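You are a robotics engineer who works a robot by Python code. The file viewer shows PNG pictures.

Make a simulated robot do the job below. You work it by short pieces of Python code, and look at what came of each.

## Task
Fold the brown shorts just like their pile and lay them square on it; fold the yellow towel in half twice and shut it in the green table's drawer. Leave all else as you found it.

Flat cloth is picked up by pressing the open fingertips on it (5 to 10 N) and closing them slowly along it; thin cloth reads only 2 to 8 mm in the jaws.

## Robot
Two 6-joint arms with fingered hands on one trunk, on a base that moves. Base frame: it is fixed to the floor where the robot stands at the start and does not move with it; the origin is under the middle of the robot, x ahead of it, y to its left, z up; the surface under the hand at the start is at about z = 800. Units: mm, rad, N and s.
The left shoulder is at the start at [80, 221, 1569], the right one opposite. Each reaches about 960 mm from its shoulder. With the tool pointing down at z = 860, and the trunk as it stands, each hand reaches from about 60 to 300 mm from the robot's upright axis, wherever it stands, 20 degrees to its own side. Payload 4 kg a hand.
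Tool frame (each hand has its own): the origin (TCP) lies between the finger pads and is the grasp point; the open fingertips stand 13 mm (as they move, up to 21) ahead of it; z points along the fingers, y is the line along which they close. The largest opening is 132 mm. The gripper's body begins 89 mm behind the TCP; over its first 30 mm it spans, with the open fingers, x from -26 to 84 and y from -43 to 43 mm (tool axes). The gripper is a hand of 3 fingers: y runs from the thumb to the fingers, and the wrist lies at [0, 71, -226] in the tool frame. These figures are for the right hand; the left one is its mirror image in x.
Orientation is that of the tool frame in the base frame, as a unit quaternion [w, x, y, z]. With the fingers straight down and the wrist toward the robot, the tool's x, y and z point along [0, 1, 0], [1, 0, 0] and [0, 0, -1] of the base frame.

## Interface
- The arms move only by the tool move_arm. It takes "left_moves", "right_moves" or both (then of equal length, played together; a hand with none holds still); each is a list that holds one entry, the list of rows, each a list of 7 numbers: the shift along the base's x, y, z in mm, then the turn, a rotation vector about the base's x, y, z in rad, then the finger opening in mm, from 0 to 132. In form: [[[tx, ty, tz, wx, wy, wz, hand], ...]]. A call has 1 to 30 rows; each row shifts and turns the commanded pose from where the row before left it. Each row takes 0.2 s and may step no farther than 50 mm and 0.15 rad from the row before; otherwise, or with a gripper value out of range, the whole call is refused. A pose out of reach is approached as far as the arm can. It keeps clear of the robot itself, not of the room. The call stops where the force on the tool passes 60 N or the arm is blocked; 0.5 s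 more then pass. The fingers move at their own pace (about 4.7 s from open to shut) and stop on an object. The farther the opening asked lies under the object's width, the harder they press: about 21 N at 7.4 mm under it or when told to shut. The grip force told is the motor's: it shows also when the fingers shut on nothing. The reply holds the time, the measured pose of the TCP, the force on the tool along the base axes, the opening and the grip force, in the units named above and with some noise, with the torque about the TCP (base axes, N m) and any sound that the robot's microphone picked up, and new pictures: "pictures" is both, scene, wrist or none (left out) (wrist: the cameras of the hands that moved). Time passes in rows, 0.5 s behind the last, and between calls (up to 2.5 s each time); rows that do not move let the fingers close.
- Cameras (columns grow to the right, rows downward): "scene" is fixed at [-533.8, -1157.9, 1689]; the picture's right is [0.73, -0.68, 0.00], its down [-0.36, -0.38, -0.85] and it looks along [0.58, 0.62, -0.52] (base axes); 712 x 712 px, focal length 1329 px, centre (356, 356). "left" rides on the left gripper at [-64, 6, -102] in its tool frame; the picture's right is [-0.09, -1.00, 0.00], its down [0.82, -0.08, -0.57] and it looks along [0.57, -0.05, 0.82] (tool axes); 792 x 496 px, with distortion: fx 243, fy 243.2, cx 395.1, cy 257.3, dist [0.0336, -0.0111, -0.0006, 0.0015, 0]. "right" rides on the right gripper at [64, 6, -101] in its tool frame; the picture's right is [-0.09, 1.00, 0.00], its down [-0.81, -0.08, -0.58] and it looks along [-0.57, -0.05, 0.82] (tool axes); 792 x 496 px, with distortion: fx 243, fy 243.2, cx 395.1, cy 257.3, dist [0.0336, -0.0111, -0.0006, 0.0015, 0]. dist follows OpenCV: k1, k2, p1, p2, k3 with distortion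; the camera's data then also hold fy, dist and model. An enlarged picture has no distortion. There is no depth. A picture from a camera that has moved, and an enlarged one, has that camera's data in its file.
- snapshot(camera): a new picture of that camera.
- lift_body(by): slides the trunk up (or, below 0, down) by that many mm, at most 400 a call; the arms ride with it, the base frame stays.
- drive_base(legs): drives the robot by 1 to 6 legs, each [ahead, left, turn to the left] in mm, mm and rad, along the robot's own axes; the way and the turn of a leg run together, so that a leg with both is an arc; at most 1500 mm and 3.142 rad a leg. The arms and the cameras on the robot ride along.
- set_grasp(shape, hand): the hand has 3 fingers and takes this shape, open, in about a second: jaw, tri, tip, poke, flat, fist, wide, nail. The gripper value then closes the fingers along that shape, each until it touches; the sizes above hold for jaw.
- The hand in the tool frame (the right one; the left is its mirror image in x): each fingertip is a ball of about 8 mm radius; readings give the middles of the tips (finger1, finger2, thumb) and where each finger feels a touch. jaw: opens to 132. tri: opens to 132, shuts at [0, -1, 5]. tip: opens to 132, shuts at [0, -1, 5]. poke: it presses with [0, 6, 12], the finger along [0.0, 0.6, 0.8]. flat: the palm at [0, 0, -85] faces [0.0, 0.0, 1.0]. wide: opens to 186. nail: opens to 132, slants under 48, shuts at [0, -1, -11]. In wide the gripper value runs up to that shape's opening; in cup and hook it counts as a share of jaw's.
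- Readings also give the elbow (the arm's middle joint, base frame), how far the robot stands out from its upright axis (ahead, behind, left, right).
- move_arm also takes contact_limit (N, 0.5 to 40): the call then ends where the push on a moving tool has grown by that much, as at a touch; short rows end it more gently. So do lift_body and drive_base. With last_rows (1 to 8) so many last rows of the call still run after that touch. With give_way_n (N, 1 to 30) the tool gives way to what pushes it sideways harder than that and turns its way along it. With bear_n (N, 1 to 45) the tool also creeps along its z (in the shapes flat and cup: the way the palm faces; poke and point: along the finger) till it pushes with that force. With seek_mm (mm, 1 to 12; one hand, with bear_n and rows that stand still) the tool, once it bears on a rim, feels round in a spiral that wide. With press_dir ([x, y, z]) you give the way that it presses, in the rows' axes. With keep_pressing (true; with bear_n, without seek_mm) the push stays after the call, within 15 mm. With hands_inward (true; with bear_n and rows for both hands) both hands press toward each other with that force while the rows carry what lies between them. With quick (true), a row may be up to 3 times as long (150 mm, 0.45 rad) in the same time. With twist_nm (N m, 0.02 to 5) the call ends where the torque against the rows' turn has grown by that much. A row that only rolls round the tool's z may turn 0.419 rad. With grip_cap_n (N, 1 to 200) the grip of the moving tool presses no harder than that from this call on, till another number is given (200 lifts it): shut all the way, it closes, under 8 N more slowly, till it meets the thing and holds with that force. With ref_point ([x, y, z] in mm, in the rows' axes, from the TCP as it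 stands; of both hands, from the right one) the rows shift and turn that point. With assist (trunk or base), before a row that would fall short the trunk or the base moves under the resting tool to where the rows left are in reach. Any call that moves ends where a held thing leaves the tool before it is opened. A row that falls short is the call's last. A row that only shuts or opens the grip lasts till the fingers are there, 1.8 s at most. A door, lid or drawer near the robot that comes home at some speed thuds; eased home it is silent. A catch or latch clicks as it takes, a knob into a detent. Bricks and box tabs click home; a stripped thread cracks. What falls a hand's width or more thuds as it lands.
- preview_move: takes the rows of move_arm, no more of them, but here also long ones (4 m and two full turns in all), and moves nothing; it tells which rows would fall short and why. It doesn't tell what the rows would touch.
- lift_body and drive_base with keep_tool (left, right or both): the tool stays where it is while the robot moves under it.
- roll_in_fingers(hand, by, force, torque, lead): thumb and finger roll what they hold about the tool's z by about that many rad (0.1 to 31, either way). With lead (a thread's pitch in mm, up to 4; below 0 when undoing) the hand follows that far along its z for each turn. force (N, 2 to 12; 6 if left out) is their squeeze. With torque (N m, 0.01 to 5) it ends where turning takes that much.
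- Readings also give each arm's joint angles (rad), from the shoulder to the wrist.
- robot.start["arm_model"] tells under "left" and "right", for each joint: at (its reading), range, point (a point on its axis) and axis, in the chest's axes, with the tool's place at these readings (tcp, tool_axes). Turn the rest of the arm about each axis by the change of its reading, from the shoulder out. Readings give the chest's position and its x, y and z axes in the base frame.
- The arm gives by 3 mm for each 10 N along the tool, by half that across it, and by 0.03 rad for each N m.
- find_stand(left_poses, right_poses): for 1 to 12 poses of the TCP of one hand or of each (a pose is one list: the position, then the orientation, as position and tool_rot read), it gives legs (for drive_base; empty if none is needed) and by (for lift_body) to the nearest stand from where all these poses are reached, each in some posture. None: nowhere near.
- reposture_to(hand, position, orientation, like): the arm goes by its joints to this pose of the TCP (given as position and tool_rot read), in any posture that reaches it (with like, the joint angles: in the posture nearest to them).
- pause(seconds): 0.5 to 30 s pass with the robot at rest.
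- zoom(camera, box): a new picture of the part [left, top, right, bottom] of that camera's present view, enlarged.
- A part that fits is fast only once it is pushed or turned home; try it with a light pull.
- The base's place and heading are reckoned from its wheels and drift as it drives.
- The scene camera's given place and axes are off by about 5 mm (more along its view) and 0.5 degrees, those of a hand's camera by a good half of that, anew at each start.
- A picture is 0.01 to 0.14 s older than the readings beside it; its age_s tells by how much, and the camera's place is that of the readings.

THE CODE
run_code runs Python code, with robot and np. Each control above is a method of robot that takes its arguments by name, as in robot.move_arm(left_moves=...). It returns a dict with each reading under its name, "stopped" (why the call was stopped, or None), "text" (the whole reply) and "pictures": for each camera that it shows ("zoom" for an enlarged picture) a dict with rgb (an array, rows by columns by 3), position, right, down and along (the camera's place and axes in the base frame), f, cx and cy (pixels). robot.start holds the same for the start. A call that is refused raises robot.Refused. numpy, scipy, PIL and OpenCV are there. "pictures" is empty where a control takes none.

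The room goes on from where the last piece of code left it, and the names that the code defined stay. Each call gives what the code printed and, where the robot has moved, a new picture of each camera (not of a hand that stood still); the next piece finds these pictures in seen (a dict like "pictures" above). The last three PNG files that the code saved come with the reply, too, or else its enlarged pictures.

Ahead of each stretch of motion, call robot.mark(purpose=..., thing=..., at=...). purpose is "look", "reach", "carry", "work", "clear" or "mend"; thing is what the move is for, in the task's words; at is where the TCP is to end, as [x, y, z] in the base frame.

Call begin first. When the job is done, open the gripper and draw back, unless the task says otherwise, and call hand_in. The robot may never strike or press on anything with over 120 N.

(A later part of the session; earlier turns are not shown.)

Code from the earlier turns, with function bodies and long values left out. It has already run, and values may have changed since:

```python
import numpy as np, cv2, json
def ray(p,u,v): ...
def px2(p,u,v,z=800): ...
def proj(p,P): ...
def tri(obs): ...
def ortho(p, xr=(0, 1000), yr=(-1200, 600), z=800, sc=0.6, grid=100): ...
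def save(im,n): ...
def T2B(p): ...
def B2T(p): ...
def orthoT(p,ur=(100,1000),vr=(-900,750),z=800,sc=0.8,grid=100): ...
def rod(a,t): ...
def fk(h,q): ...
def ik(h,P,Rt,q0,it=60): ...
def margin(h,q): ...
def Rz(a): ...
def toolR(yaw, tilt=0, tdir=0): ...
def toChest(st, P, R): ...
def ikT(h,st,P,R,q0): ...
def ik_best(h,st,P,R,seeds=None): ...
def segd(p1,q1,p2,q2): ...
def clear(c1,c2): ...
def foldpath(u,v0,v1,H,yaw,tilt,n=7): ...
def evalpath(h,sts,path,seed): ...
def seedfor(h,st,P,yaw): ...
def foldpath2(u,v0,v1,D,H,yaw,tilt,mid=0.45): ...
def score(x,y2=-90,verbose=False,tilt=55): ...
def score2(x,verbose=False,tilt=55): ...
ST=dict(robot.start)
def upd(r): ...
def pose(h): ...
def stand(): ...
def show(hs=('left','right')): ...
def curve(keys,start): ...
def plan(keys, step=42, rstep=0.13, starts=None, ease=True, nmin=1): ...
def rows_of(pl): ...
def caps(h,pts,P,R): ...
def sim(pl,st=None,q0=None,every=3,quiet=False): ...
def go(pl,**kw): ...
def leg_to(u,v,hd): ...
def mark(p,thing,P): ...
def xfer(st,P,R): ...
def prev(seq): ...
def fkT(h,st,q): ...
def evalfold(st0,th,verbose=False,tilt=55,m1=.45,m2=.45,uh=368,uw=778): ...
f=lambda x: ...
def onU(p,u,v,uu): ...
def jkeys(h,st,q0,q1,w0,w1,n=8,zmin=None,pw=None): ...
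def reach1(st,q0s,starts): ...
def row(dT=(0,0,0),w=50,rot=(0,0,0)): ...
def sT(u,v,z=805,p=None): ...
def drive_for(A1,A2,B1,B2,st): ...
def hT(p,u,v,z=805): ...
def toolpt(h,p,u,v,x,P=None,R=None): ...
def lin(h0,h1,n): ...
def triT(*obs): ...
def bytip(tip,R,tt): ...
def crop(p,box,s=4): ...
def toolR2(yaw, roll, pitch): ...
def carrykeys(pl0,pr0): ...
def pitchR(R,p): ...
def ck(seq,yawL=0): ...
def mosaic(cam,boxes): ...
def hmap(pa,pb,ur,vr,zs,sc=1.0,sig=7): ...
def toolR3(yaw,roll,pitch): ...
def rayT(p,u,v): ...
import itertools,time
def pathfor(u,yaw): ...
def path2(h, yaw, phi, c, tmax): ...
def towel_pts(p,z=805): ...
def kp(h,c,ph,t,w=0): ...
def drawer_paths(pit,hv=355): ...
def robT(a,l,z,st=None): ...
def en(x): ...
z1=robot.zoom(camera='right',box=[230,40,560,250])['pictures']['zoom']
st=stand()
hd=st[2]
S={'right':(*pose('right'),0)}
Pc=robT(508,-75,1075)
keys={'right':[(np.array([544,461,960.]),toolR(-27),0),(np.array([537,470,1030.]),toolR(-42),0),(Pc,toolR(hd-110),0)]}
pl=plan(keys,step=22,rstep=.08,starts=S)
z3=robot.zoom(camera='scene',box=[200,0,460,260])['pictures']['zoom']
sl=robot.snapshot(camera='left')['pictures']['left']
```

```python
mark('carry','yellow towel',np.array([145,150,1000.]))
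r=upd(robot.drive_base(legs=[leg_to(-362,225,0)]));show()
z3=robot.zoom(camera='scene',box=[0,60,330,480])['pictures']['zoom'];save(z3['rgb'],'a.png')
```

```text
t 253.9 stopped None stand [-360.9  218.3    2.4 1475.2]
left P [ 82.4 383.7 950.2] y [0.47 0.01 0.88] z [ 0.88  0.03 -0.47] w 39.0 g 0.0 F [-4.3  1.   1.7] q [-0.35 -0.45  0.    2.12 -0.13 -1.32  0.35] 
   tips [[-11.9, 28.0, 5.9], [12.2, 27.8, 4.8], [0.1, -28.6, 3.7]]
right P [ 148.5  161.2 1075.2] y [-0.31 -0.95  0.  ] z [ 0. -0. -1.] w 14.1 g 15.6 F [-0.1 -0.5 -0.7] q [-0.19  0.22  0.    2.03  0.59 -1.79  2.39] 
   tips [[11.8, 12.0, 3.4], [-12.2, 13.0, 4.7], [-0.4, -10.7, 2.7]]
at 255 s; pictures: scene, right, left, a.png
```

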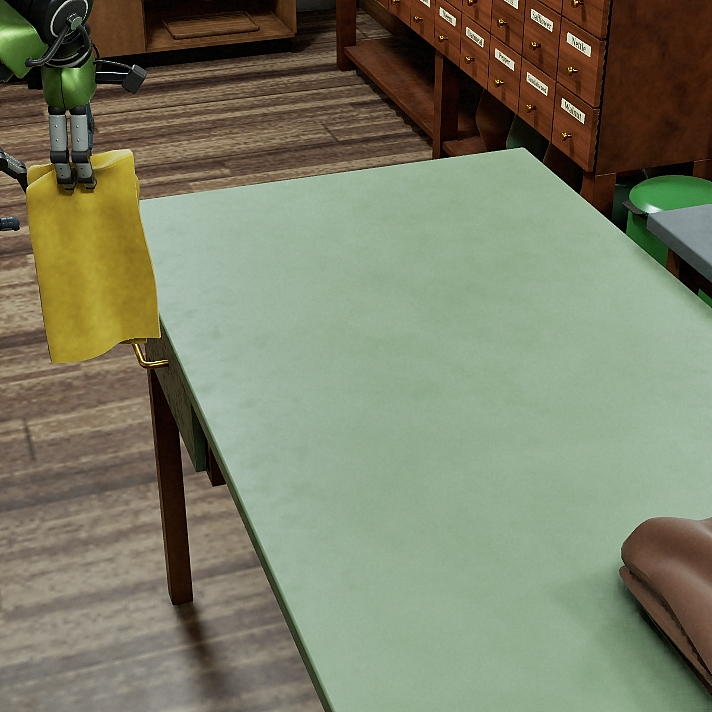

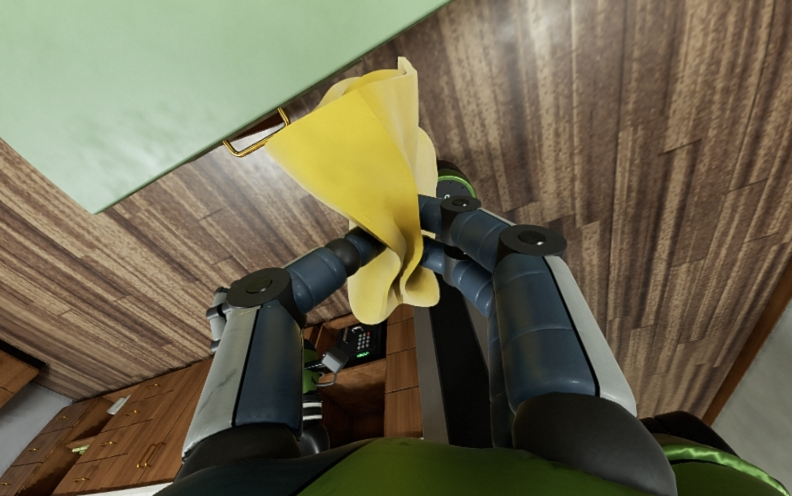

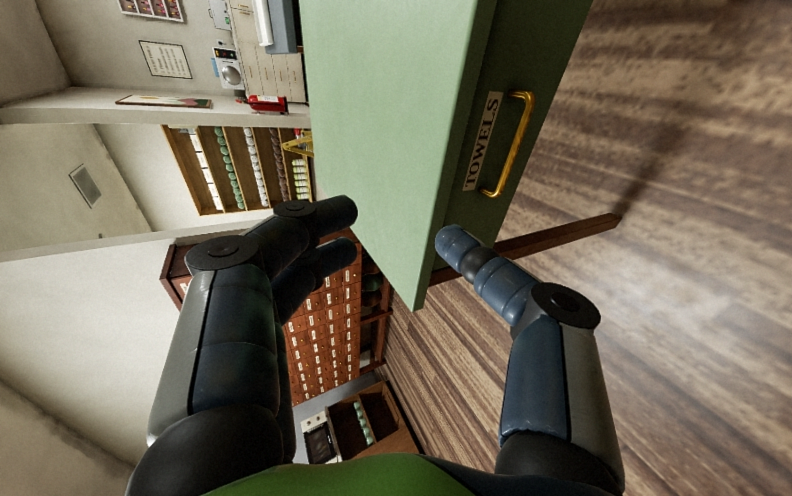

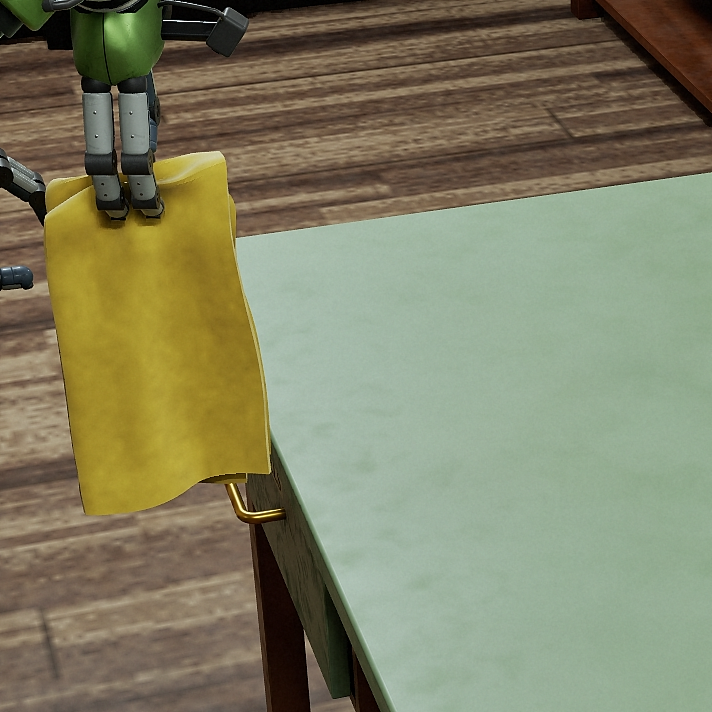

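```python
pL,pR=seen['left'],seen['right']
zL=robot.zoom(camera='left',box=[420,70,620,220])['pictures']['zoom'];save(zL['rgb'],'a.png')
zR=robot.zoom(camera='right',box=[200,90,320,165])['pictures']['zoom'];save(zR['rgb'],'b.png')
print(triT((pL,497,195),(pR,241,155)),triT((pL,530,96),(pR,288,123)),triT((pL,479,191),(pR,226,141)),triT((pL,511,93),(pR,280,108)))
print('table corner',triT((pL,413,311),(pR,94,213)))
print([hT(pL,*x,800).round(1) for x in[(413,311),(478,5)]],[hT(pR,*x,800).round(1) for x in[(94,213),(448,1)]])
```

```text
(array([224.2, 441.2, 696. ]), array([2.6, 2.6])) (array([231.5, 324.4, 698.4]), array([0.9, 0.9])) (array([252.1, 445. , 702.8]), array([3.4, 3.4])) (array([254.6, 322.6, 703.3]), array([0.8, 0.8]))
table corner (array([245.5, 681.3, 786.2]), array([2., 2.]))
[array([231.2, 661.7]), array([238.3, 264.2])] [array([244.4, 658.7]), array([251.7,  55.4])]
at 256 s; pictures: a.png, b.png
```

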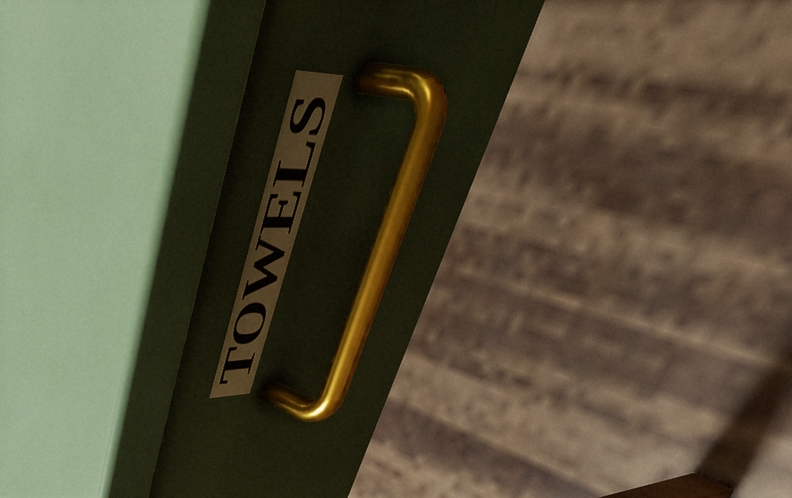

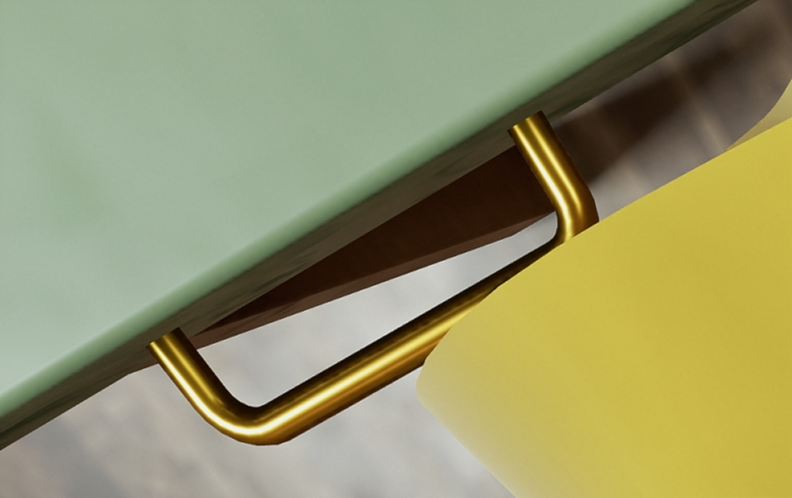

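```python
mark('reach',"green table's drawer",np.array([224,382,700.]))
r=upd(robot.lift_body(by=-75))
Rh=toolR(1,68,181)
PH=np.array([224,382,700.])
keys={'left':[(PH-Rh[:,2]*115+[0,0,35],Rh,40),(PH-Rh[:,2]*60,Rh,40)]}
pl=plan(keys,step=32);sim(pl,every=2)
rw=rows_of(pl);n=len(rw['left_moves'][0])
r=upd(robot.move_arm(left_moves=rw['left_moves'],right_moves=[[row((0,0,0),0)]*n],grip_cap_n=20));show()
zL2=robot.zoom(camera='left',box=[300,60,620,400])['pictures']['zoom'];save(zL2['rgb'],'a.png')
```

```text
0  l [ 82. 383. 875.] q[-0.36 -0.44  2.12 -0.14 -1.32  0.36] e0.000 el1045 wr1044 cl 178
2  l [ 94. 381. 832.] q[-0.35 -0.42  1.96 -0.15 -1.14  0.38] e0.000 el1042 wr994 cl 196
4  l [118. 380. 777.] q[-0.33 -0.35  1.71 -0.18 -0.9   0.39] e0.000 el1035 wr927 cl 227
6  l [156. 381. 731.] q[-0.29 -0.21  1.46 -0.18 -0.78  0.36] e0.000 el1026 wr881 cl 230
7  l [168. 381. 722.] q[-0.28 -0.17  1.39 -0.17 -0.76  0.35] e0.000 el1024 wr873 cl 228
rows 7 err 0.000 margin 0.45 clear 178 maxdq 0.13
t 260.3 stopped None stand [-361.1  218.4    2.4 1400.4]
left P [168.1 381.3 721.8] y [0.38 0.   0.93] z [ 0.93  0.02 -0.38] w 39.2 g 0.1 F [-5.   1.3  2.6] q [-0.27 -0.17  0.    1.4  -0.17 -0.76  0.34] 
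   tips [[-11.9, 28.0, 5.9], [12.2, 27.8, 4.8], [0.1, -28.6, 3.7]]
right P [ 148.9  160.5 1000. ] y [-0.31 -0.95  0.  ] z [ 0. -0. -1.] w 12.2 g 20.1 F [-0.6 -0.4  0.2] q [-0.19  0.22  0.    2.03  0.59 -1.79  2.39] 
   tips [[12.0, 10.1, 4.3], [-12.1, 12.1, 4.1], [-0.4, -10.7, 2.7]]
at 261 s; pictures: scene, right, left, a.png
```

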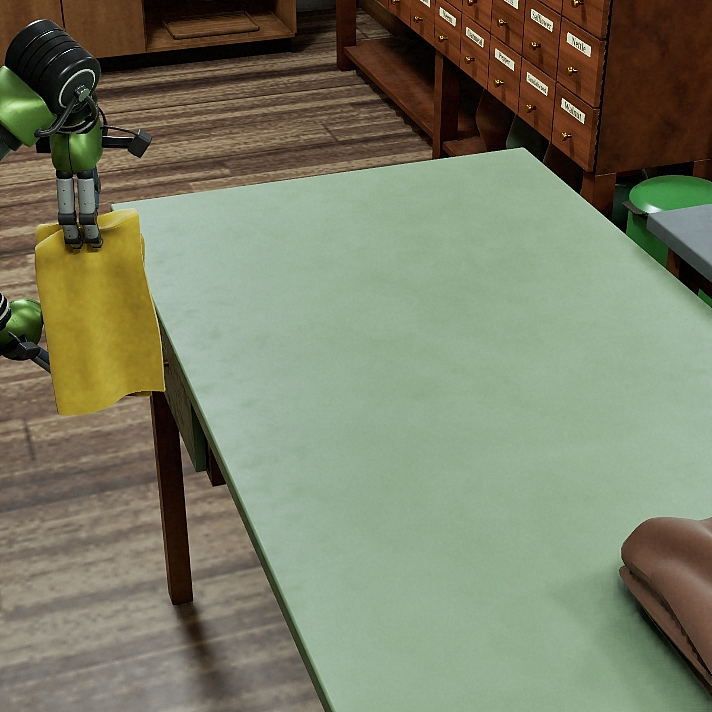

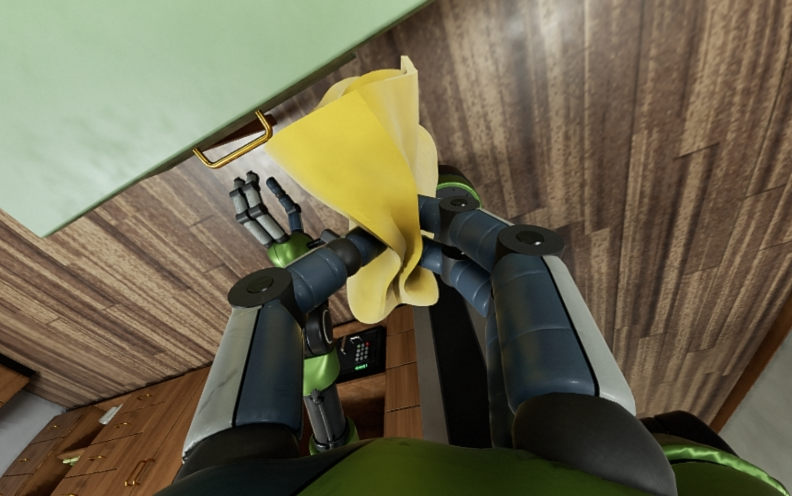

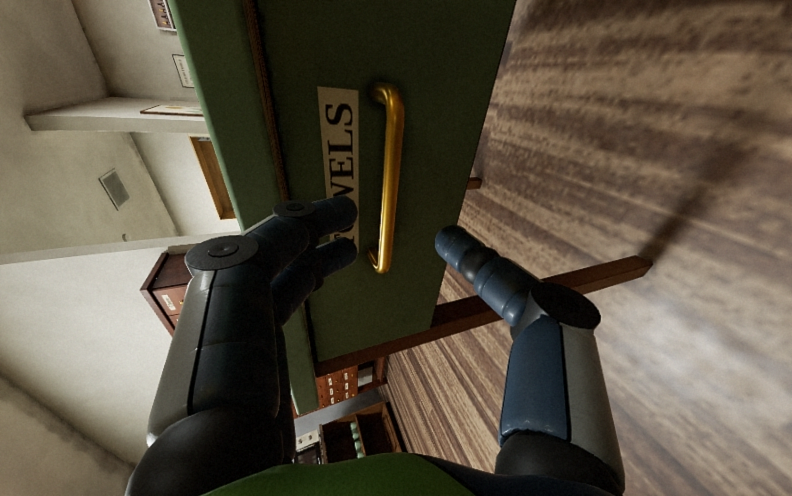

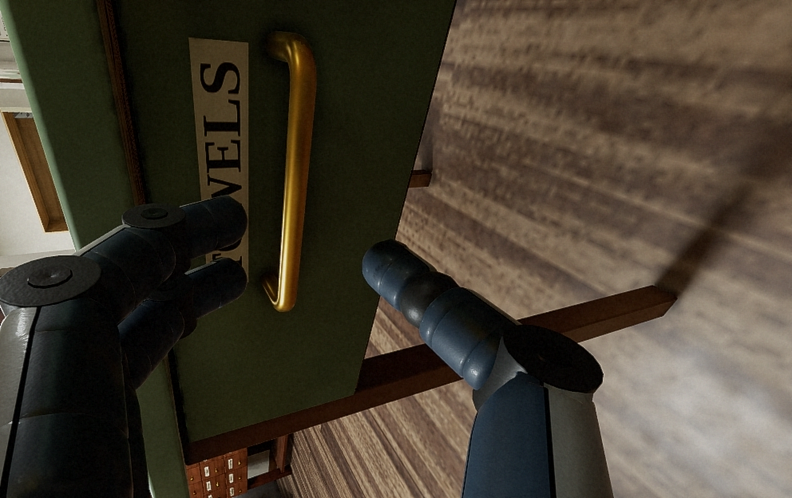

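```python
def plane(p,a,b):
    o=B2T(p['position']);n=np.cross(B2T(ray(p,*a)),B2T(ray(p,*b)));n/=np.linalg.norm(n);return n,n@o
n1,d1=plane(zL,(427,120),(340,390));n2_,d2=plane(zL2,(303,80),(287,290))
for v in(330,382,435):
    x=np.linalg.solve([[n1[0],n1[2]],[n2_[0],n2_[2]]],[d1-n1[1]*v,d2-n2_[1]*v]);print(v,x.round(1))
print('label',triT((zL,296,71),(zL2,190,39)),triT((zL,343,75),(zL2,249,43)))
print('feet',triT((zL,366,79),(zL2,275,45)),triT((zL,272,395),(zL2,268,281)))
print('corners',triT((zL,430,90),(zL2,300,50)),triT((zL,320,412),(zL2,284,306)))
# drawer front corners in the plane of the front
def onU(p,a,b,u):
    o=B2T(p['position']);d=B2T(ray(p,a,b));return (o+d*(u-o[0])/d[0]).round(1)
print([onU(zL2,*x,250) for x in[(190,443),(357,392),(457,0),(135,120)]])
```

```text
330 [223.  704.3]
382 [218.7 705.6]
435 [214.3 706.9]
label (array([254.8, 324.2, 740.7]), array([0.3, 0.3])) (array([254.9, 323.7, 716.8]), array([0.3, 0.3]))
feet (array([253.5, 323.8, 705.8]), array([0., 0.])) (array([249.5, 444.4, 705.2]), array([0.2, 0.2]))
corners (array([225. , 323.6, 705.6]), array([0.4, 0.4])) (array([221.1, 441.1, 705.3]), array([0.4, 0.4]))
[array([250. , 592.4, 763.9]), array([250. , 588.2, 612.1]), array([250. , 299.7, 619.4]), array([250. , 353.6, 765.5])]
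at 261 s; pictures: none, as the robot has not moved
```

```python
PH=np.array([219,383,705.5]);Rh=toolR(1.3,68,181.3)
pl=plan({'left':[(PH-Rh[:,2]*22,Rh,36),(PH+Rh[:,2]*3,Rh,30)]},step=14)
mark('reach',"green table's drawer",PH)
r=go(pl)
r=upd(robot.move_arm(left_moves=[[row((0,0,0),0)]],grip_cap_n=22));show(('left',))
print(ST['text'][ST['text'].find('left_fingertips'):][:400])
```

```text
t 264.4 stopped None stand [-361.   218.4    2.4 1400.3]
left P [222.8 383.1 702.8] y [0.37 0.01 0.93] z [ 0.93  0.03 -0.37] w 0.0 g 21.5 F [-3.5  2.1 -0.3] q [-0.23 -0.01  0.    1.17 -0.17 -0.68  0.33] 
   tips [[-12.3, -0.2, 2.5], [12.2, 0.9, 2.9], [-0.3, -5.2, 2.1]]
left_fingertips: [[-12.3, -0.2, 2.5], [12.2, 0.9, 2.9], [-0.3, -5.2, 2.1]]
left_touch: [-, -, [0.6, -2.9, -1.0]]
left_joint angles: [-0.234, -0.007, 0.0, 1.166, -0.166, -0.679, 0.325]
left_elbow: [-54.0, 502.0, 1025.0]
right_position: [202.4, 85.0, 999.9]
right_tool_rot: [0.002, 0.933, -0.361, 0.0]
right_ft_force: [-0.6, -0.1, 0.2]
right_mean force: [-0.68, 0.07, 0.3]
right_ft_torque: [0.0, -0.07,
at 264 s; pictures: scene, left
```

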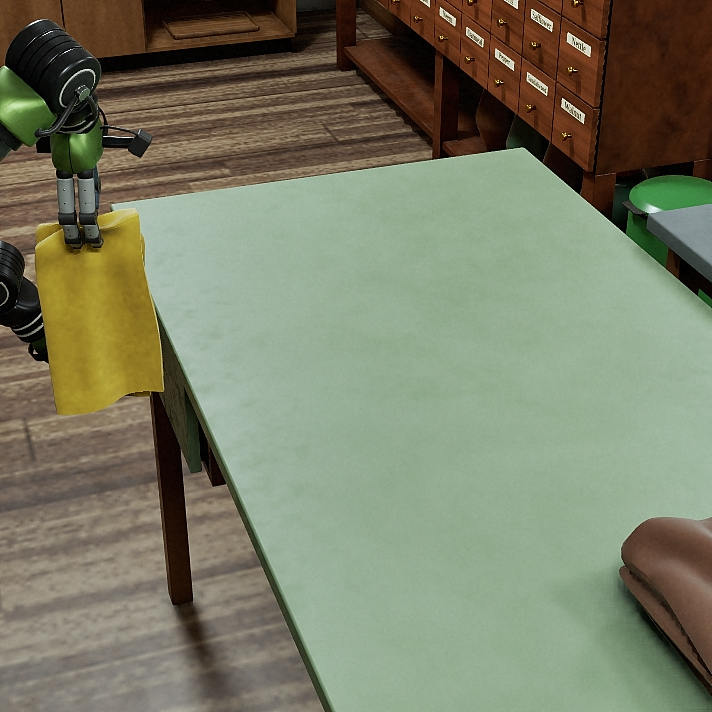

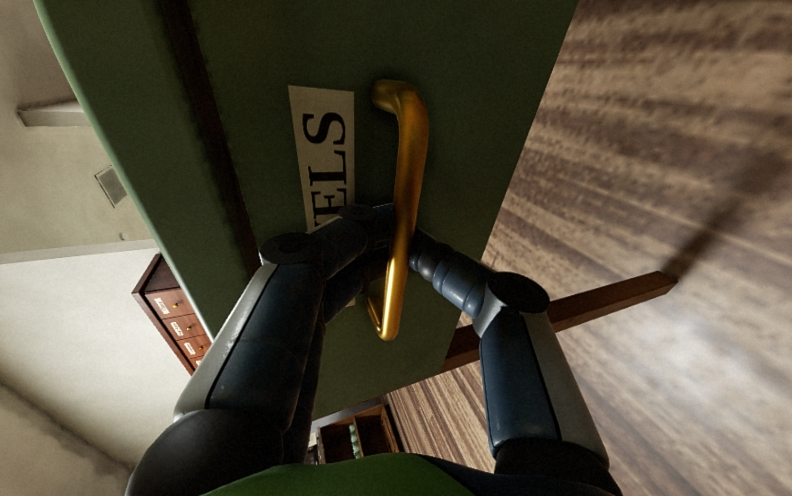

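```python
ax=np.array([np.cos(np.radians(1.3)),np.sin(np.radians(1.3)),0])
PH0=pose('left')[0].copy()
mark('work',"green table's drawer",PH0-ax*255)
rows=[row(-ax*d,0) for d in(4,8,13,18,22,24,24,22,20,16,12,7)]
r=upd(robot.move_arm(left_moves=[rows],give_way_n=6));show()
print(r['text'][-400:])
```

```text
t 267.3 stopped None stand [-361.1  218.4    2.4 1400.3]
left P [ 33.7 379.1 702.8] y [0.37 0.01 0.93] z [ 0.93  0.02 -0.37] w 0.0 g 20.7 F [-2.6  2.6 -0.6] q [-0.5  -0.45  0.    1.53 -0.36 -0.67  0.72] 
   tips [[-12.3, -0.2, 2.5], [12.2, 0.9, 2.9], [-0.3, -5.2, 2.1]]
right P [149.4 160.9 999.8] y [-0.31 -0.95  0.  ] z [ 0. -0. -1.] w 12.2 g 19.9 F [-0.7 -0.4  0.1] q [-0.19  0.22  0.    2.03  0.59 -1.79  2.39] 
   tips [[12.0, 10.1, 4.3], [-12.1, 12.1, 4.1], [-0.4, -10.7, 2.7]]
218, 0.0, 2.028, 0.595, -1.792, 2.386]
right_elbow: [-132.0, 90.0, 1042.0]
left joints allow a turn about the tool's z of: [3.491, -2.269]
trunk travel left (down, up): [-653.0, 187.0]
robot x, y, heading: [-239.2, 347.6, -0.382]
stands out: [590.0, 290.0, 360.0, 300.0]
chest position: [-236.7, 346.9, 1400.3]
chest axes: [[0.9271, -0.3748, -0.002], [0.3748, 0.9271, -0.0005], [0.002, -0.0003, 1.0]]
at 267 s; pictures: scene, left
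```

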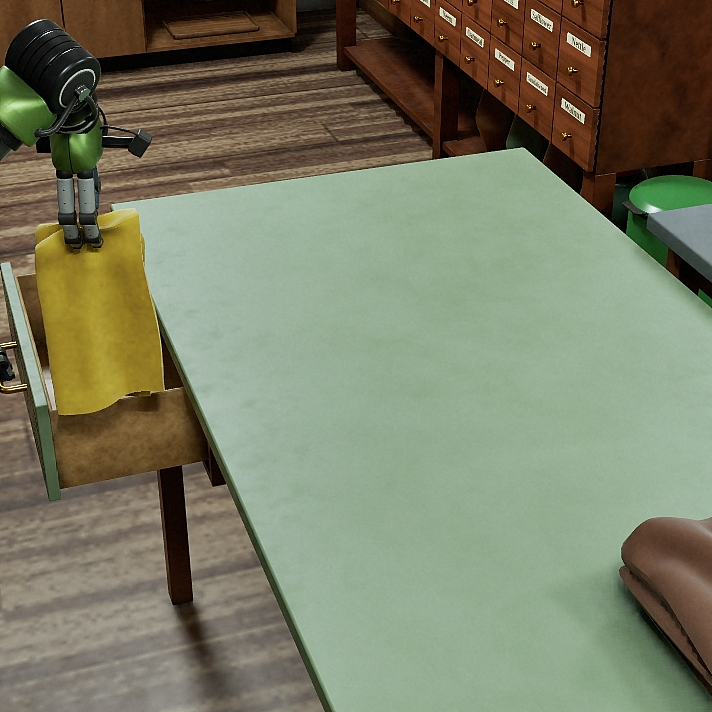

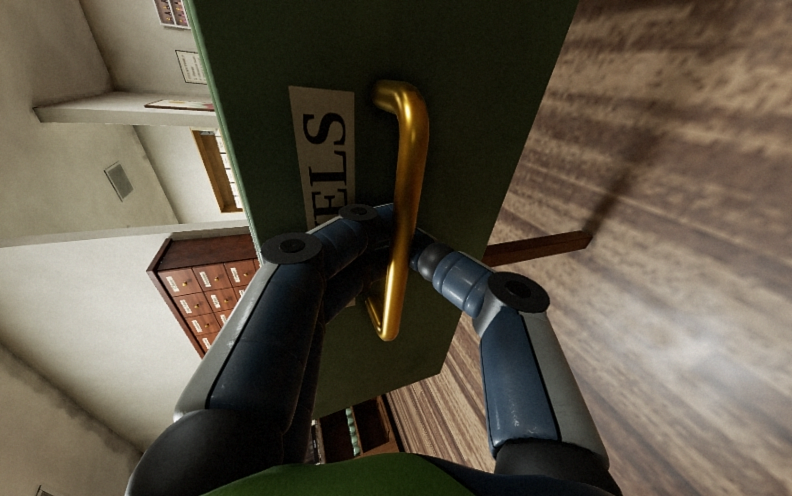

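```python
pR2=robot.snapshot(camera='right')['pictures']['right'];save(pR2['rgb'],'a.png')
zR2=robot.zoom(camera='right',box=[130,20,470,290])['pictures']['zoom'];save(zR2['rgb'],'b.png')
zs=robot.zoom(camera='scene',box=[0,240,280,520])['pictures']['zoom'];save(zs['rgb'],'c.png')
```

```text
at 267 s; pictures: a.png, b.png, c.png
```

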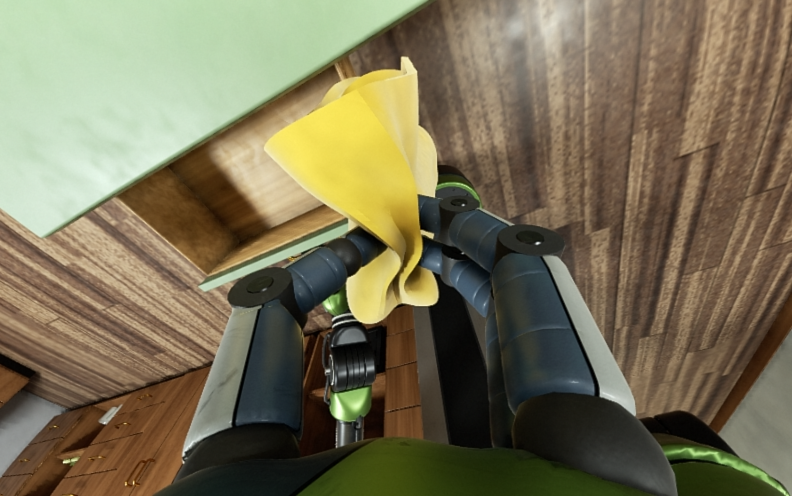

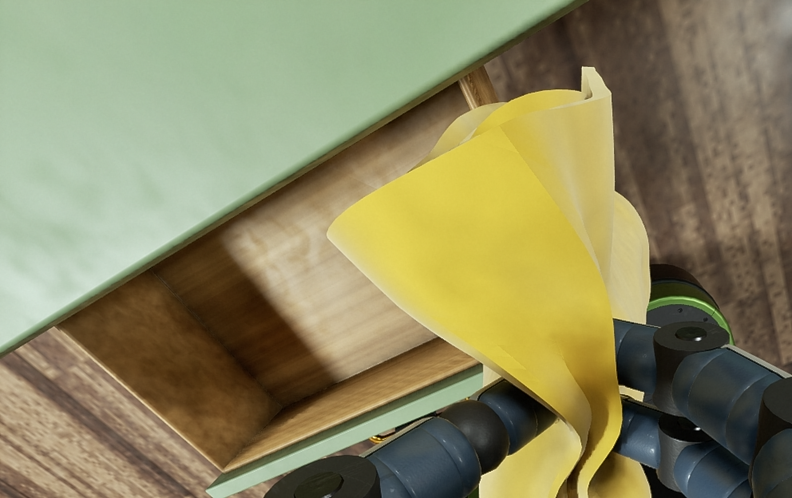

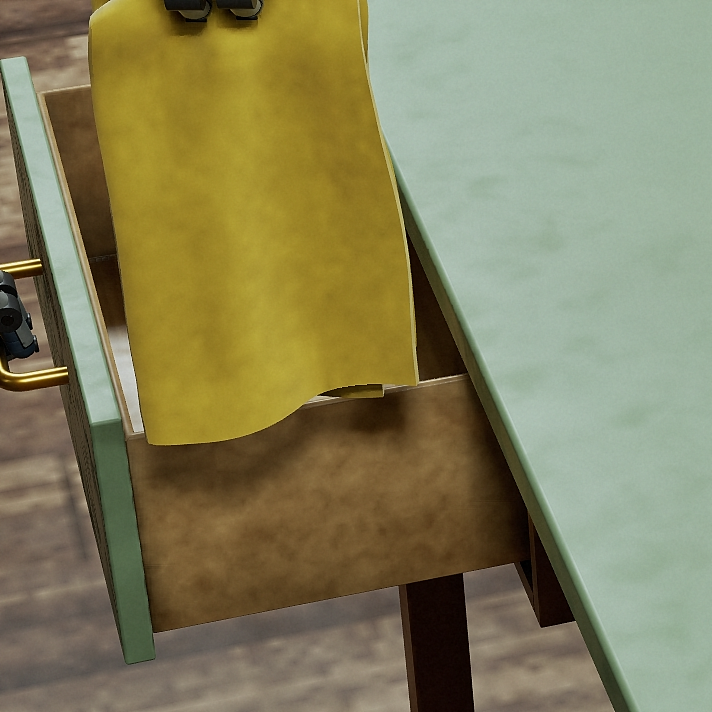

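```python
print('front panel top-left outer',triT((zR2,206,491),(zs,0,59)))
print('inner top-left',triT((zR2,223,469),(zs,44,95)))
for zt in(745,755):
    print(zt,'left wall',hT(zR2,223,469,zt).round(),hT(zR2,60,329,zt).round(),'right wall in',hT(zR2,459,80,zt).round(),'out',hT(zR2,484,66,zt).round(),'front in',hT(zR2,470,359,zt).round())
for zf in(615,625,635):
    print(zf,'floor',hT(zR2,279,405,zf).round(),hT(zR2,152,270,zf).round(),hT(zR2,437,338,zf).round())
def onV(p,a,b,v):
    o=B2T(p['position']);d=B2T(ray(p,a,b));return (o+d*(v-o[1])/d[1]).round(1)
print('scene: right wall',[onV(zs,*x,172) for x in[(127,440),(154,632),(467,378)]],'panel',[onV(zs,*x,160) for x in[(93,423),(120,420),(128,663)]])
print('towel',[onV(zs,*x,150) for x in[(147,443),(417,384),(195,15)]])
```

```text
front panel top-left outer (array([ 57.6, 633.4, 729.2]), array([3.5, 3.5]))
inner top-left (array([ 75.7, 589.6, 726.9]), array([0.6, 0.6]))
745 left wall [ 82. 568.] [243. 573.] right wall in [252. 191.] out [252. 174.] front in [ 87. 281.]
755 left wall [ 85. 556.] [242. 561.] right wall in [251. 190.] out [251. 173.] front in [ 91. 277.]
615 floor [ 83. 582.] [261. 583.] [ 80. 355.]
625 floor [ 86. 573.] [259. 574.] [ 83. 350.]
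635 floor [ 89. 564.] [258. 565.] [ 86. 346.]
scene: right wall [array([ 71.5, 172. , 744.5]), array([ 71.1, 172. , 624.9]), array([244.1, 172. , 745.3])] panel [array([ 55.9, 160. , 765.7]), array([ 68.9, 160. , 764.6]), array([ 55.2, 160. , 617.5])]
towel [array([ 79.6, 150. , 755.1]), array([214.8, 150. , 761.4]), array([128.1, 150. , 982.6])]
at 267 s; pictures: none, as the robot has not moved
```

```python
rows=[row(-ax*5,0)]*11
r=upd(robot.move_arm(left_moves=[rows],contact_limit=12));show(('left',))
def kd(v,z,t,w=0,u=124): 
    return (np.array([u-(v-382)*np.tan(np.radians(1.3)),v,z],float),toolR(-88.7,t,-88.7),w)
S={'right':(*pose('right'),0)}
over=[(np.array([132,260,1008.]),toolR(-100),0),kd(420,1003,0),kd(520,965,2),kd(536,890,5)]
down=[kd(533,862,7),kd(512,836,11),kd(468,790,17),kd(410,730,23),kd(360,683,28),kd(330,662,30)]
pl=plan({'right':over+down},step=30,starts=S);q=sim(pl,every=2)
```

```text
t 270.0 stopped None stand [-361.1  218.4    2.4 1400.3]
left P [-22.  378.2 703.1] y [0.37 0.01 0.93] z [ 0.93  0.02 -0.37] w 0.0 g 21.3 F [-3.   1.3 -2.8] q [-0.73 -0.56  0.    1.58 -0.5  -0.71  1.05] 
   tips [[-12.3, -0.2, 2.5], [12.1, 2.0, 1.6], [-0.3, -5.2, 2.1]]
0  r [ 150.  161. 1000.] q[-0.18  0.22  2.02  0.6  -1.79  2.38] e0.000 el1043 wr1225 cl 286
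2  r [ 140.  203. 1006.] q[-0.28  0.24  2.01  0.59 -1.79  2.41] e0.000 el1046 wr1231 cl 276
4  r [ 132.  261. 1008.] q[-0.41  0.28  1.95  0.56 -1.75  2.44] e0.000 el1052 wr1234 cl 262
6  r [ 128.  320. 1007.] q[-0.52  0.35  1.85  0.54 -1.7   2.44] e0.000 el1062 wr1233 cl 249
8  r [ 125.  379. 1005.] q[-0.62  0.43  1.72  0.52 -1.65  2.44] e0.000 el1076 wr1231 cl 238
10  r [ 123.  437. 1001.] q[-0.7   0.52  1.56  0.51 -1.57  2.42] e0.000 el1094 wr1226 cl 231
12  r [121. 493. 985.] q[-0.77  0.6   1.37  0.49 -1.43  2.42] e0.000 el1112 wr1209 cl 229
14  r [121. 528. 941.] q[-0.8   0.63  1.18  0.51 -1.25  2.37] e0.000 el1120 wr1163 cl 228
16  r [121. 536. 883.] q[-0.8   0.62  1.02  0.59 -1.08  2.26] e0.000 el1117 wr1102 cl 227
18  r [121. 510. 834.] q[-0.74  0.51  1.02  0.76 -0.97  2.07] e0.000 el1093 wr1041 cl 188
20  r [122. 469. 791.] q[-0.66  0.41  1.02  0.95 -0.93  1.85] e0.000 el1072 wr987 cl 147
22  r [123. 429. 749.] q[-0.57  0.36  0.94  1.14 -0.93  1.6 ] e0.000 el1063 wr934 cl 118
24  r [124. 387. 708.] q[-0.47  0.35  0.78  1.33 -0.97  1.32] e0.000 el1062 wr882 cl 105
26  r [125. 342. 670.] q[-0.36  0.43  0.47  1.5  -1.06  0.99] e0.000 el1076 wr833 cl 114
27  r [125. 330. 662.] q[-0.32  0.49  0.3   1.55 -1.09  0.86] e0.000 el1089 wr822 cl 119
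rows 27 err 0.000 margin 0.21 clear 105 maxdq 0.18
at 270 s; pictures: scene, left
```

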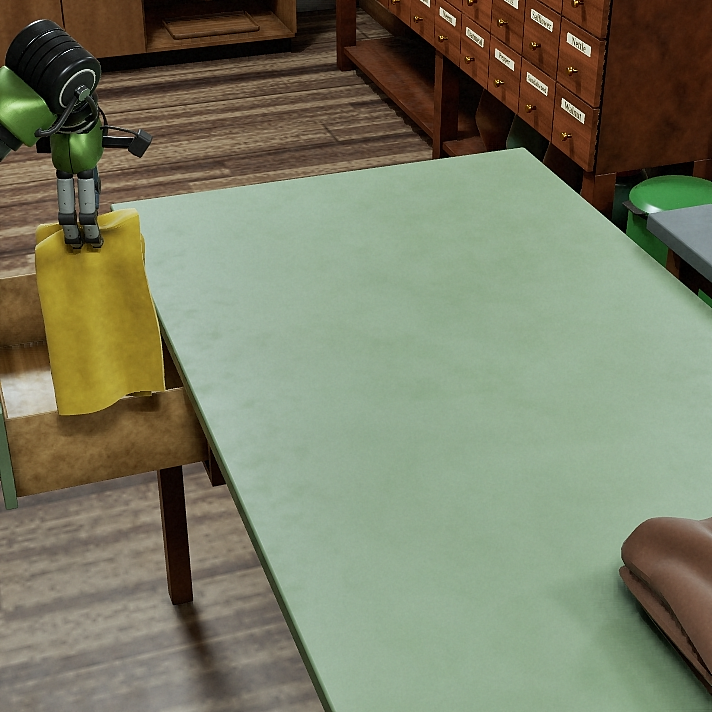

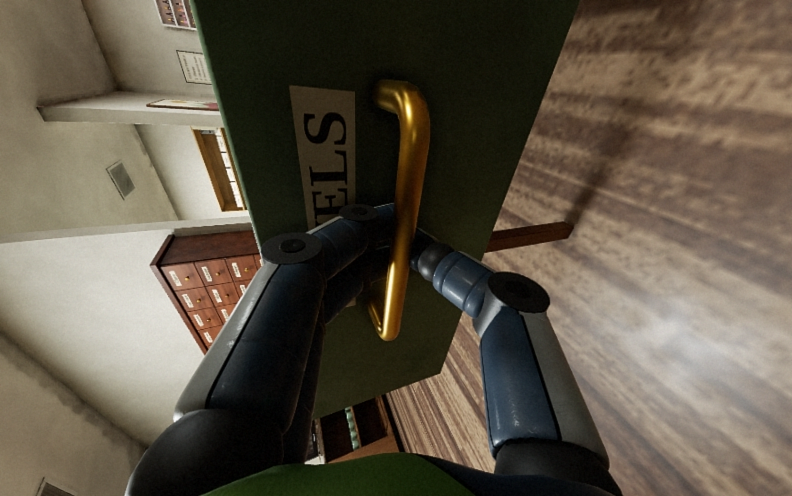

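```python
r=robot.preview_move(**rows_of(pl));print(r['text'])
```

```text
every row is in reach
right fingertips at the last pose, as now bent (base frame): [[258.0, 238.0, 654.0], [235.0, 246.0, 653.0], [254.0, 259.0, 666.0]]
at 270 s; pictures: scene
```

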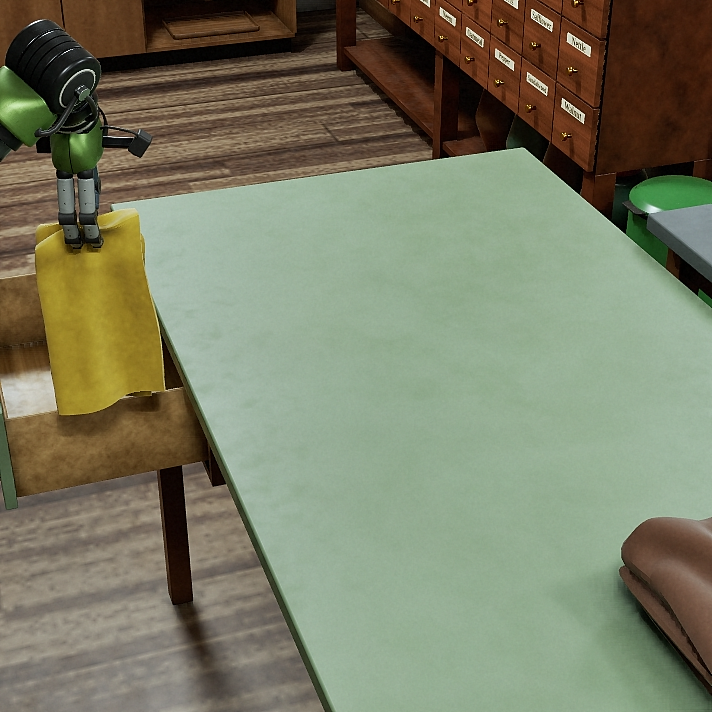

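```python
over=[(np.array([132,260,1008.]),toolR(-100),0),kd(420,1000,0),kd(505,965,2),kd(530,890,5)]
pl=plan({'right':over},step=24,starts=S)
mark('carry','yellow towel',kd(330,662,30)[0])
r=go(pl);show(('right',))
zs=robot.zoom(camera='scene',box=[0,100,280,480])['pictures']['zoom'];save(zs['rgb'],'a.png')
```

```text
t 274.6 stopped None stand [-361.   218.4    2.4 1400.3]
right P [120.2 530.7 889.5] y [ 0.01 -1.   -0.09] z [-0.    0.09 -1.  ] w 12.3 g 19.9 F [-0.3 -0.   0.4] q [-0.8   0.61  0.    1.06  0.57 -1.11  2.29] 
   tips [[12.6, 11.3, 4.4], [-12.0, 10.8, 4.6], [0.0, -9.5, 2.1]]
at 275 s; pictures: scene, right, a.png
```

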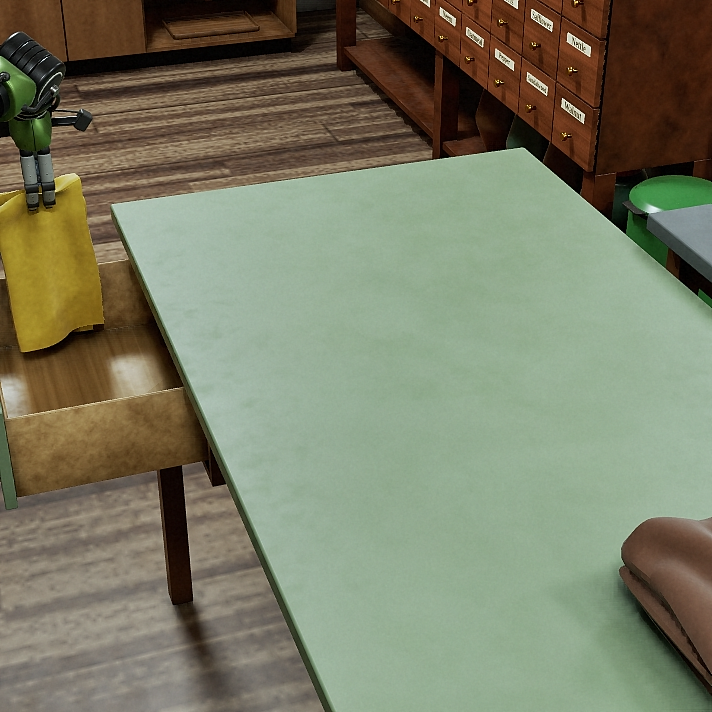

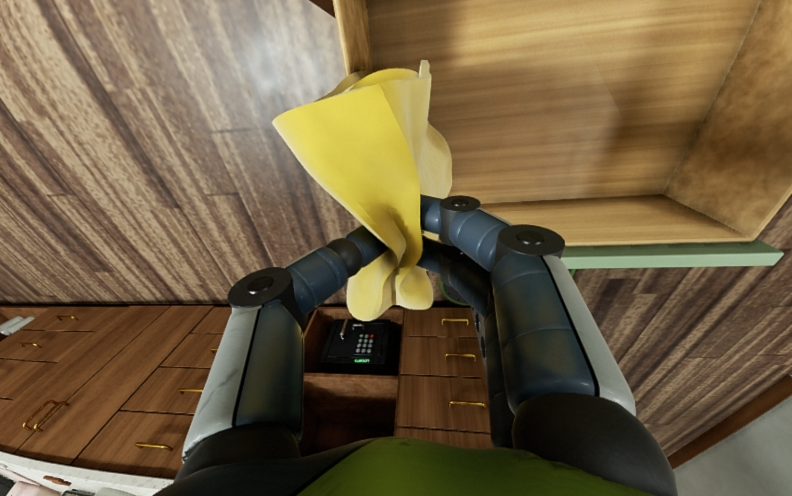

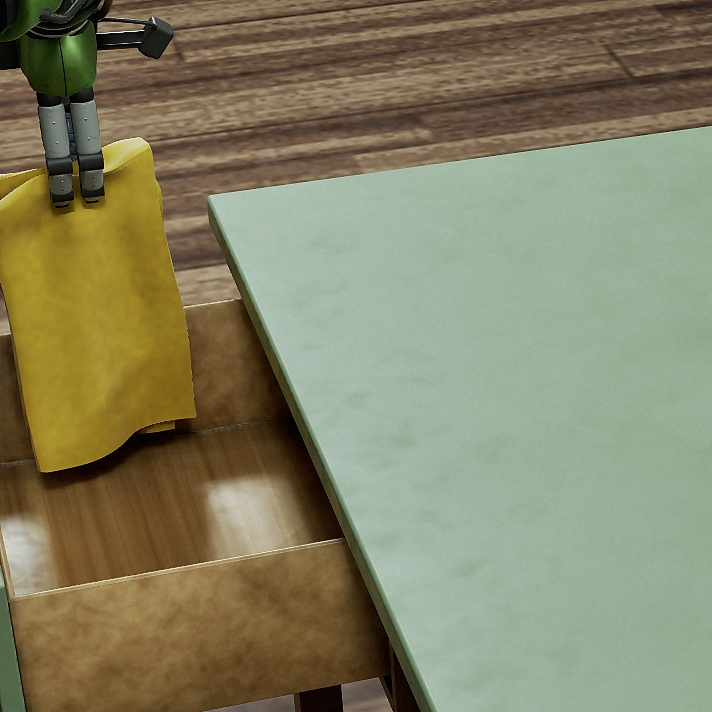

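```python
p=seen['right']
print('floor right-front',hT(p,666,196,629).round(),'wall top in',hT(p,752,241,747).round(),'left wall top',hT(p,352,70,747).round(),triT((p,666,196),(zR2,437,338))[0] if 0 else '')
S={'right':(*pose('right'),0)}
down=[kd(527,863,7),kd(503,838,12),kd(455,790,18)]
pl=plan({'right':down},step=16,starts=S)
r=go(pl);show(('right',))
zs=robot.zoom(camera='scene',box=[0,180,280,480])['pictures']['zoom'];save(zs['rgb'],'a.png')
```

```text
floor right-front [ 26. 184.] wall top in [ 26. 190.] left wall top [194. 573.] 
t 278.3 stopped None stand [-361.1  218.4    2.4 1400.3]
right P [122.4 454.8 790.3] y [ 0.03 -0.95 -0.31] z [-0.01  0.31 -0.95] w 12.3 g 20.2 F [0.  0.1 0.6] q [-0.63  0.38  0.    1.07  0.98 -0.96  1.82] 
   tips [[12.5, 10.4, 3.8], [-12.0, 10.8, 4.6], [-0.4, -10.6, 2.5]]
at 279 s; pictures: scene, right, a.png
```

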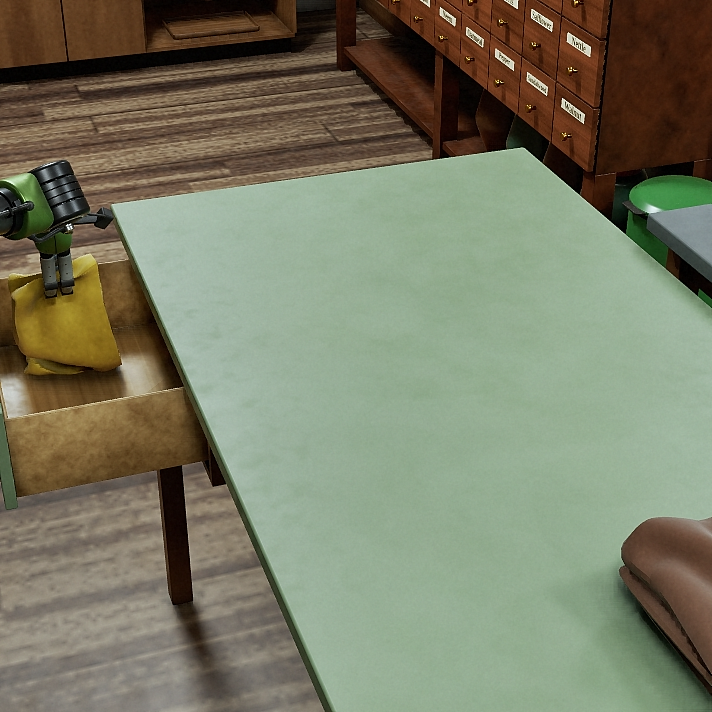

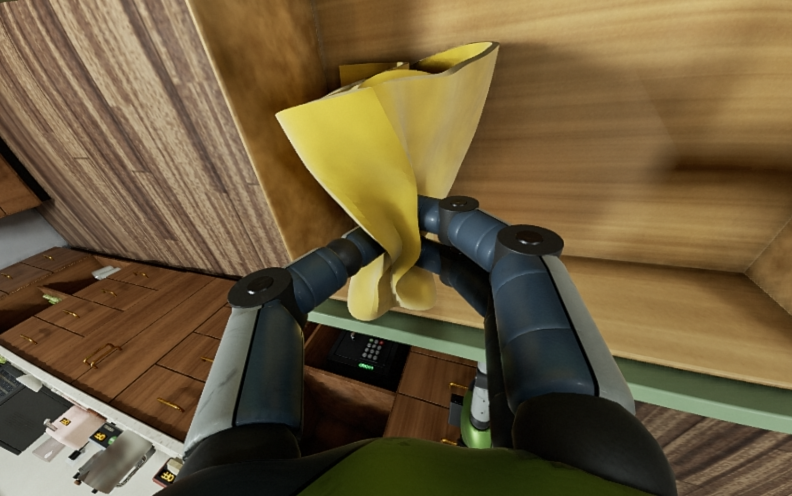

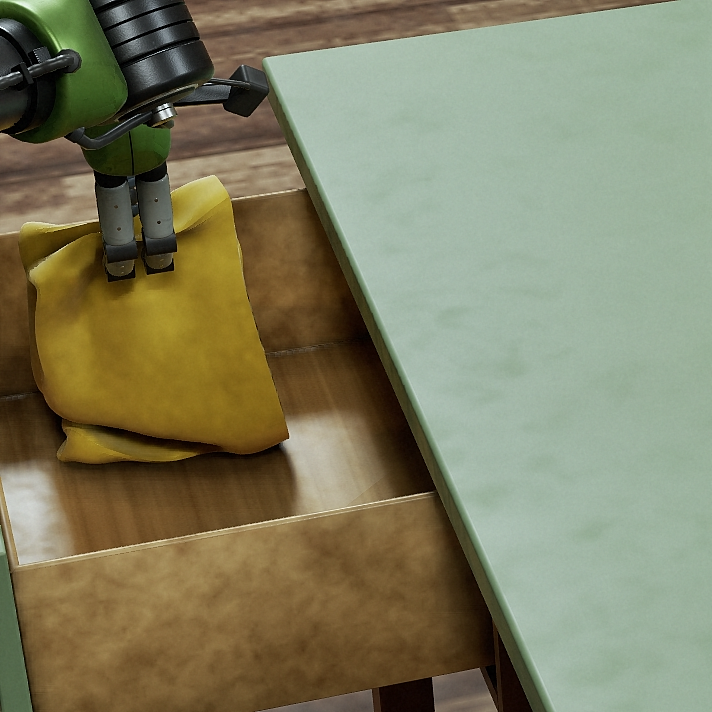

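```python
zs=robot.zoom(camera='scene',box=[5,290,135,400])['pictures']['zoom'];save(zs['rgb'],'a.png')
z1=robot.zoom(camera='right',box=[310,20,530,160])['pictures']['zoom'];save(z1['rgb'],'b.png')
p=seen['right']
print(hT(p,339,66,635),hT(p,408,63,635),triT((p,497,43),(seen['scene'],121,364)))
print([ (hT(seen['scene'],*x,635)+[11,11]).round() for x in[(25,373),(60,375),(85,371),(121,364)]])
```

```text
[201.6  554.66] [198.85 490.66] (array([200.9, 423.3, 644. ]), array([3., 3.]))
[array([ 71., 470.]), array([120., 447.]), array([156., 446.]), array([211., 449.])]
at 279 s; pictures: a.png, b.png
```

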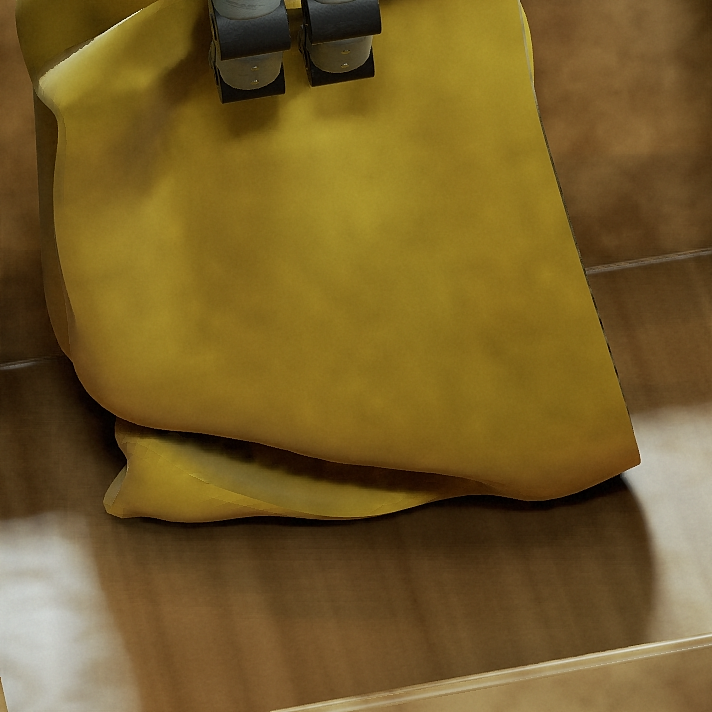

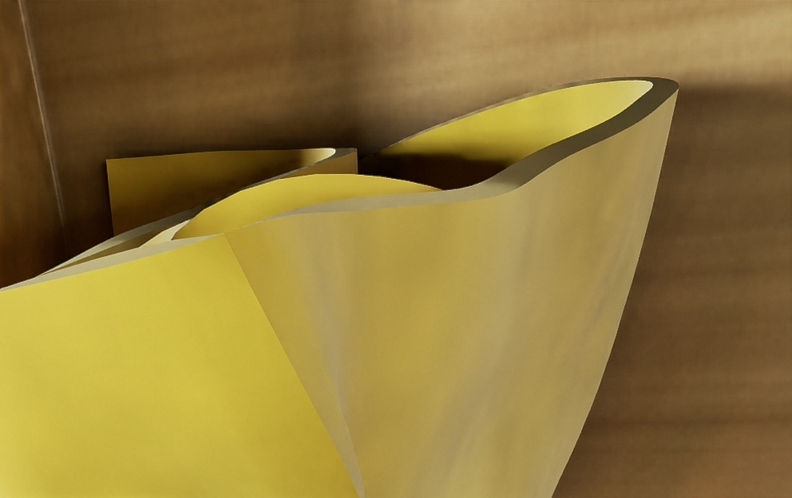

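```python
S={'right':(*pose('right'),0)}
back=[kd(478,845,11),kd(525,888,4),kd(566,890,0),kd(572,870,2)]
pl=plan({'right':back},step=16,starts=S);sim(pl,every=3)
mark('mend','yellow towel',back[-1][0])
r=go(pl);show(('right',))
zs=robot.zoom(camera='scene',box=[0,150,230,400])['pictures']['zoom'];save(zs['rgb'],'a.png')
```

```text
0  r [122. 455. 790.] q[-0.63  0.37  1.06  0.98 -0.96  1.81] e0.000 el1066 wr983 cl 141
3  r [122. 468. 827.] q[-0.67  0.4   1.16  0.81 -1.03  2.02] e0.000 el1071 wr1030 cl 166
6  r [121. 494. 866.] q[-0.74  0.49  1.16  0.66 -1.1   2.19] e0.000 el1088 wr1079 cl 201
9  r [121. 533. 889.] q[-0.81  0.63  1.02  0.55 -1.11  2.29] e0.000 el1120 wr1110 cl 227
12  r [120. 572. 878.] q[-0.86  0.78  0.73  0.54 -0.98  2.26] e0.000 el1161 wr1102 cl 235
13  r [120. 572. 870.] q[-0.85  0.78  0.7   0.56 -0.96  2.24] e0.000 el1161 wr1093 cl 234
rows 13 err 0.000 margin 0.67 clear 141 maxdq 0.12
t 282.3 stopped None stand [-361.   218.4    2.4 1400.3]
right P [119.8 571.8 870.2] y [ 0.02 -1.   -0.04] z [ 0.    0.04 -1.  ] w 11.8 g 20.3 F [-0.1 -0.4  0.9] q [-0.86  0.78  0.    0.72  0.55 -0.96  2.24] 
   tips [[12.1, 10.9, 4.1], [-11.5, 11.7, 3.5], [0.5, -10.7, 1.5]]
at 283 s; pictures: scene, right, a.png
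```

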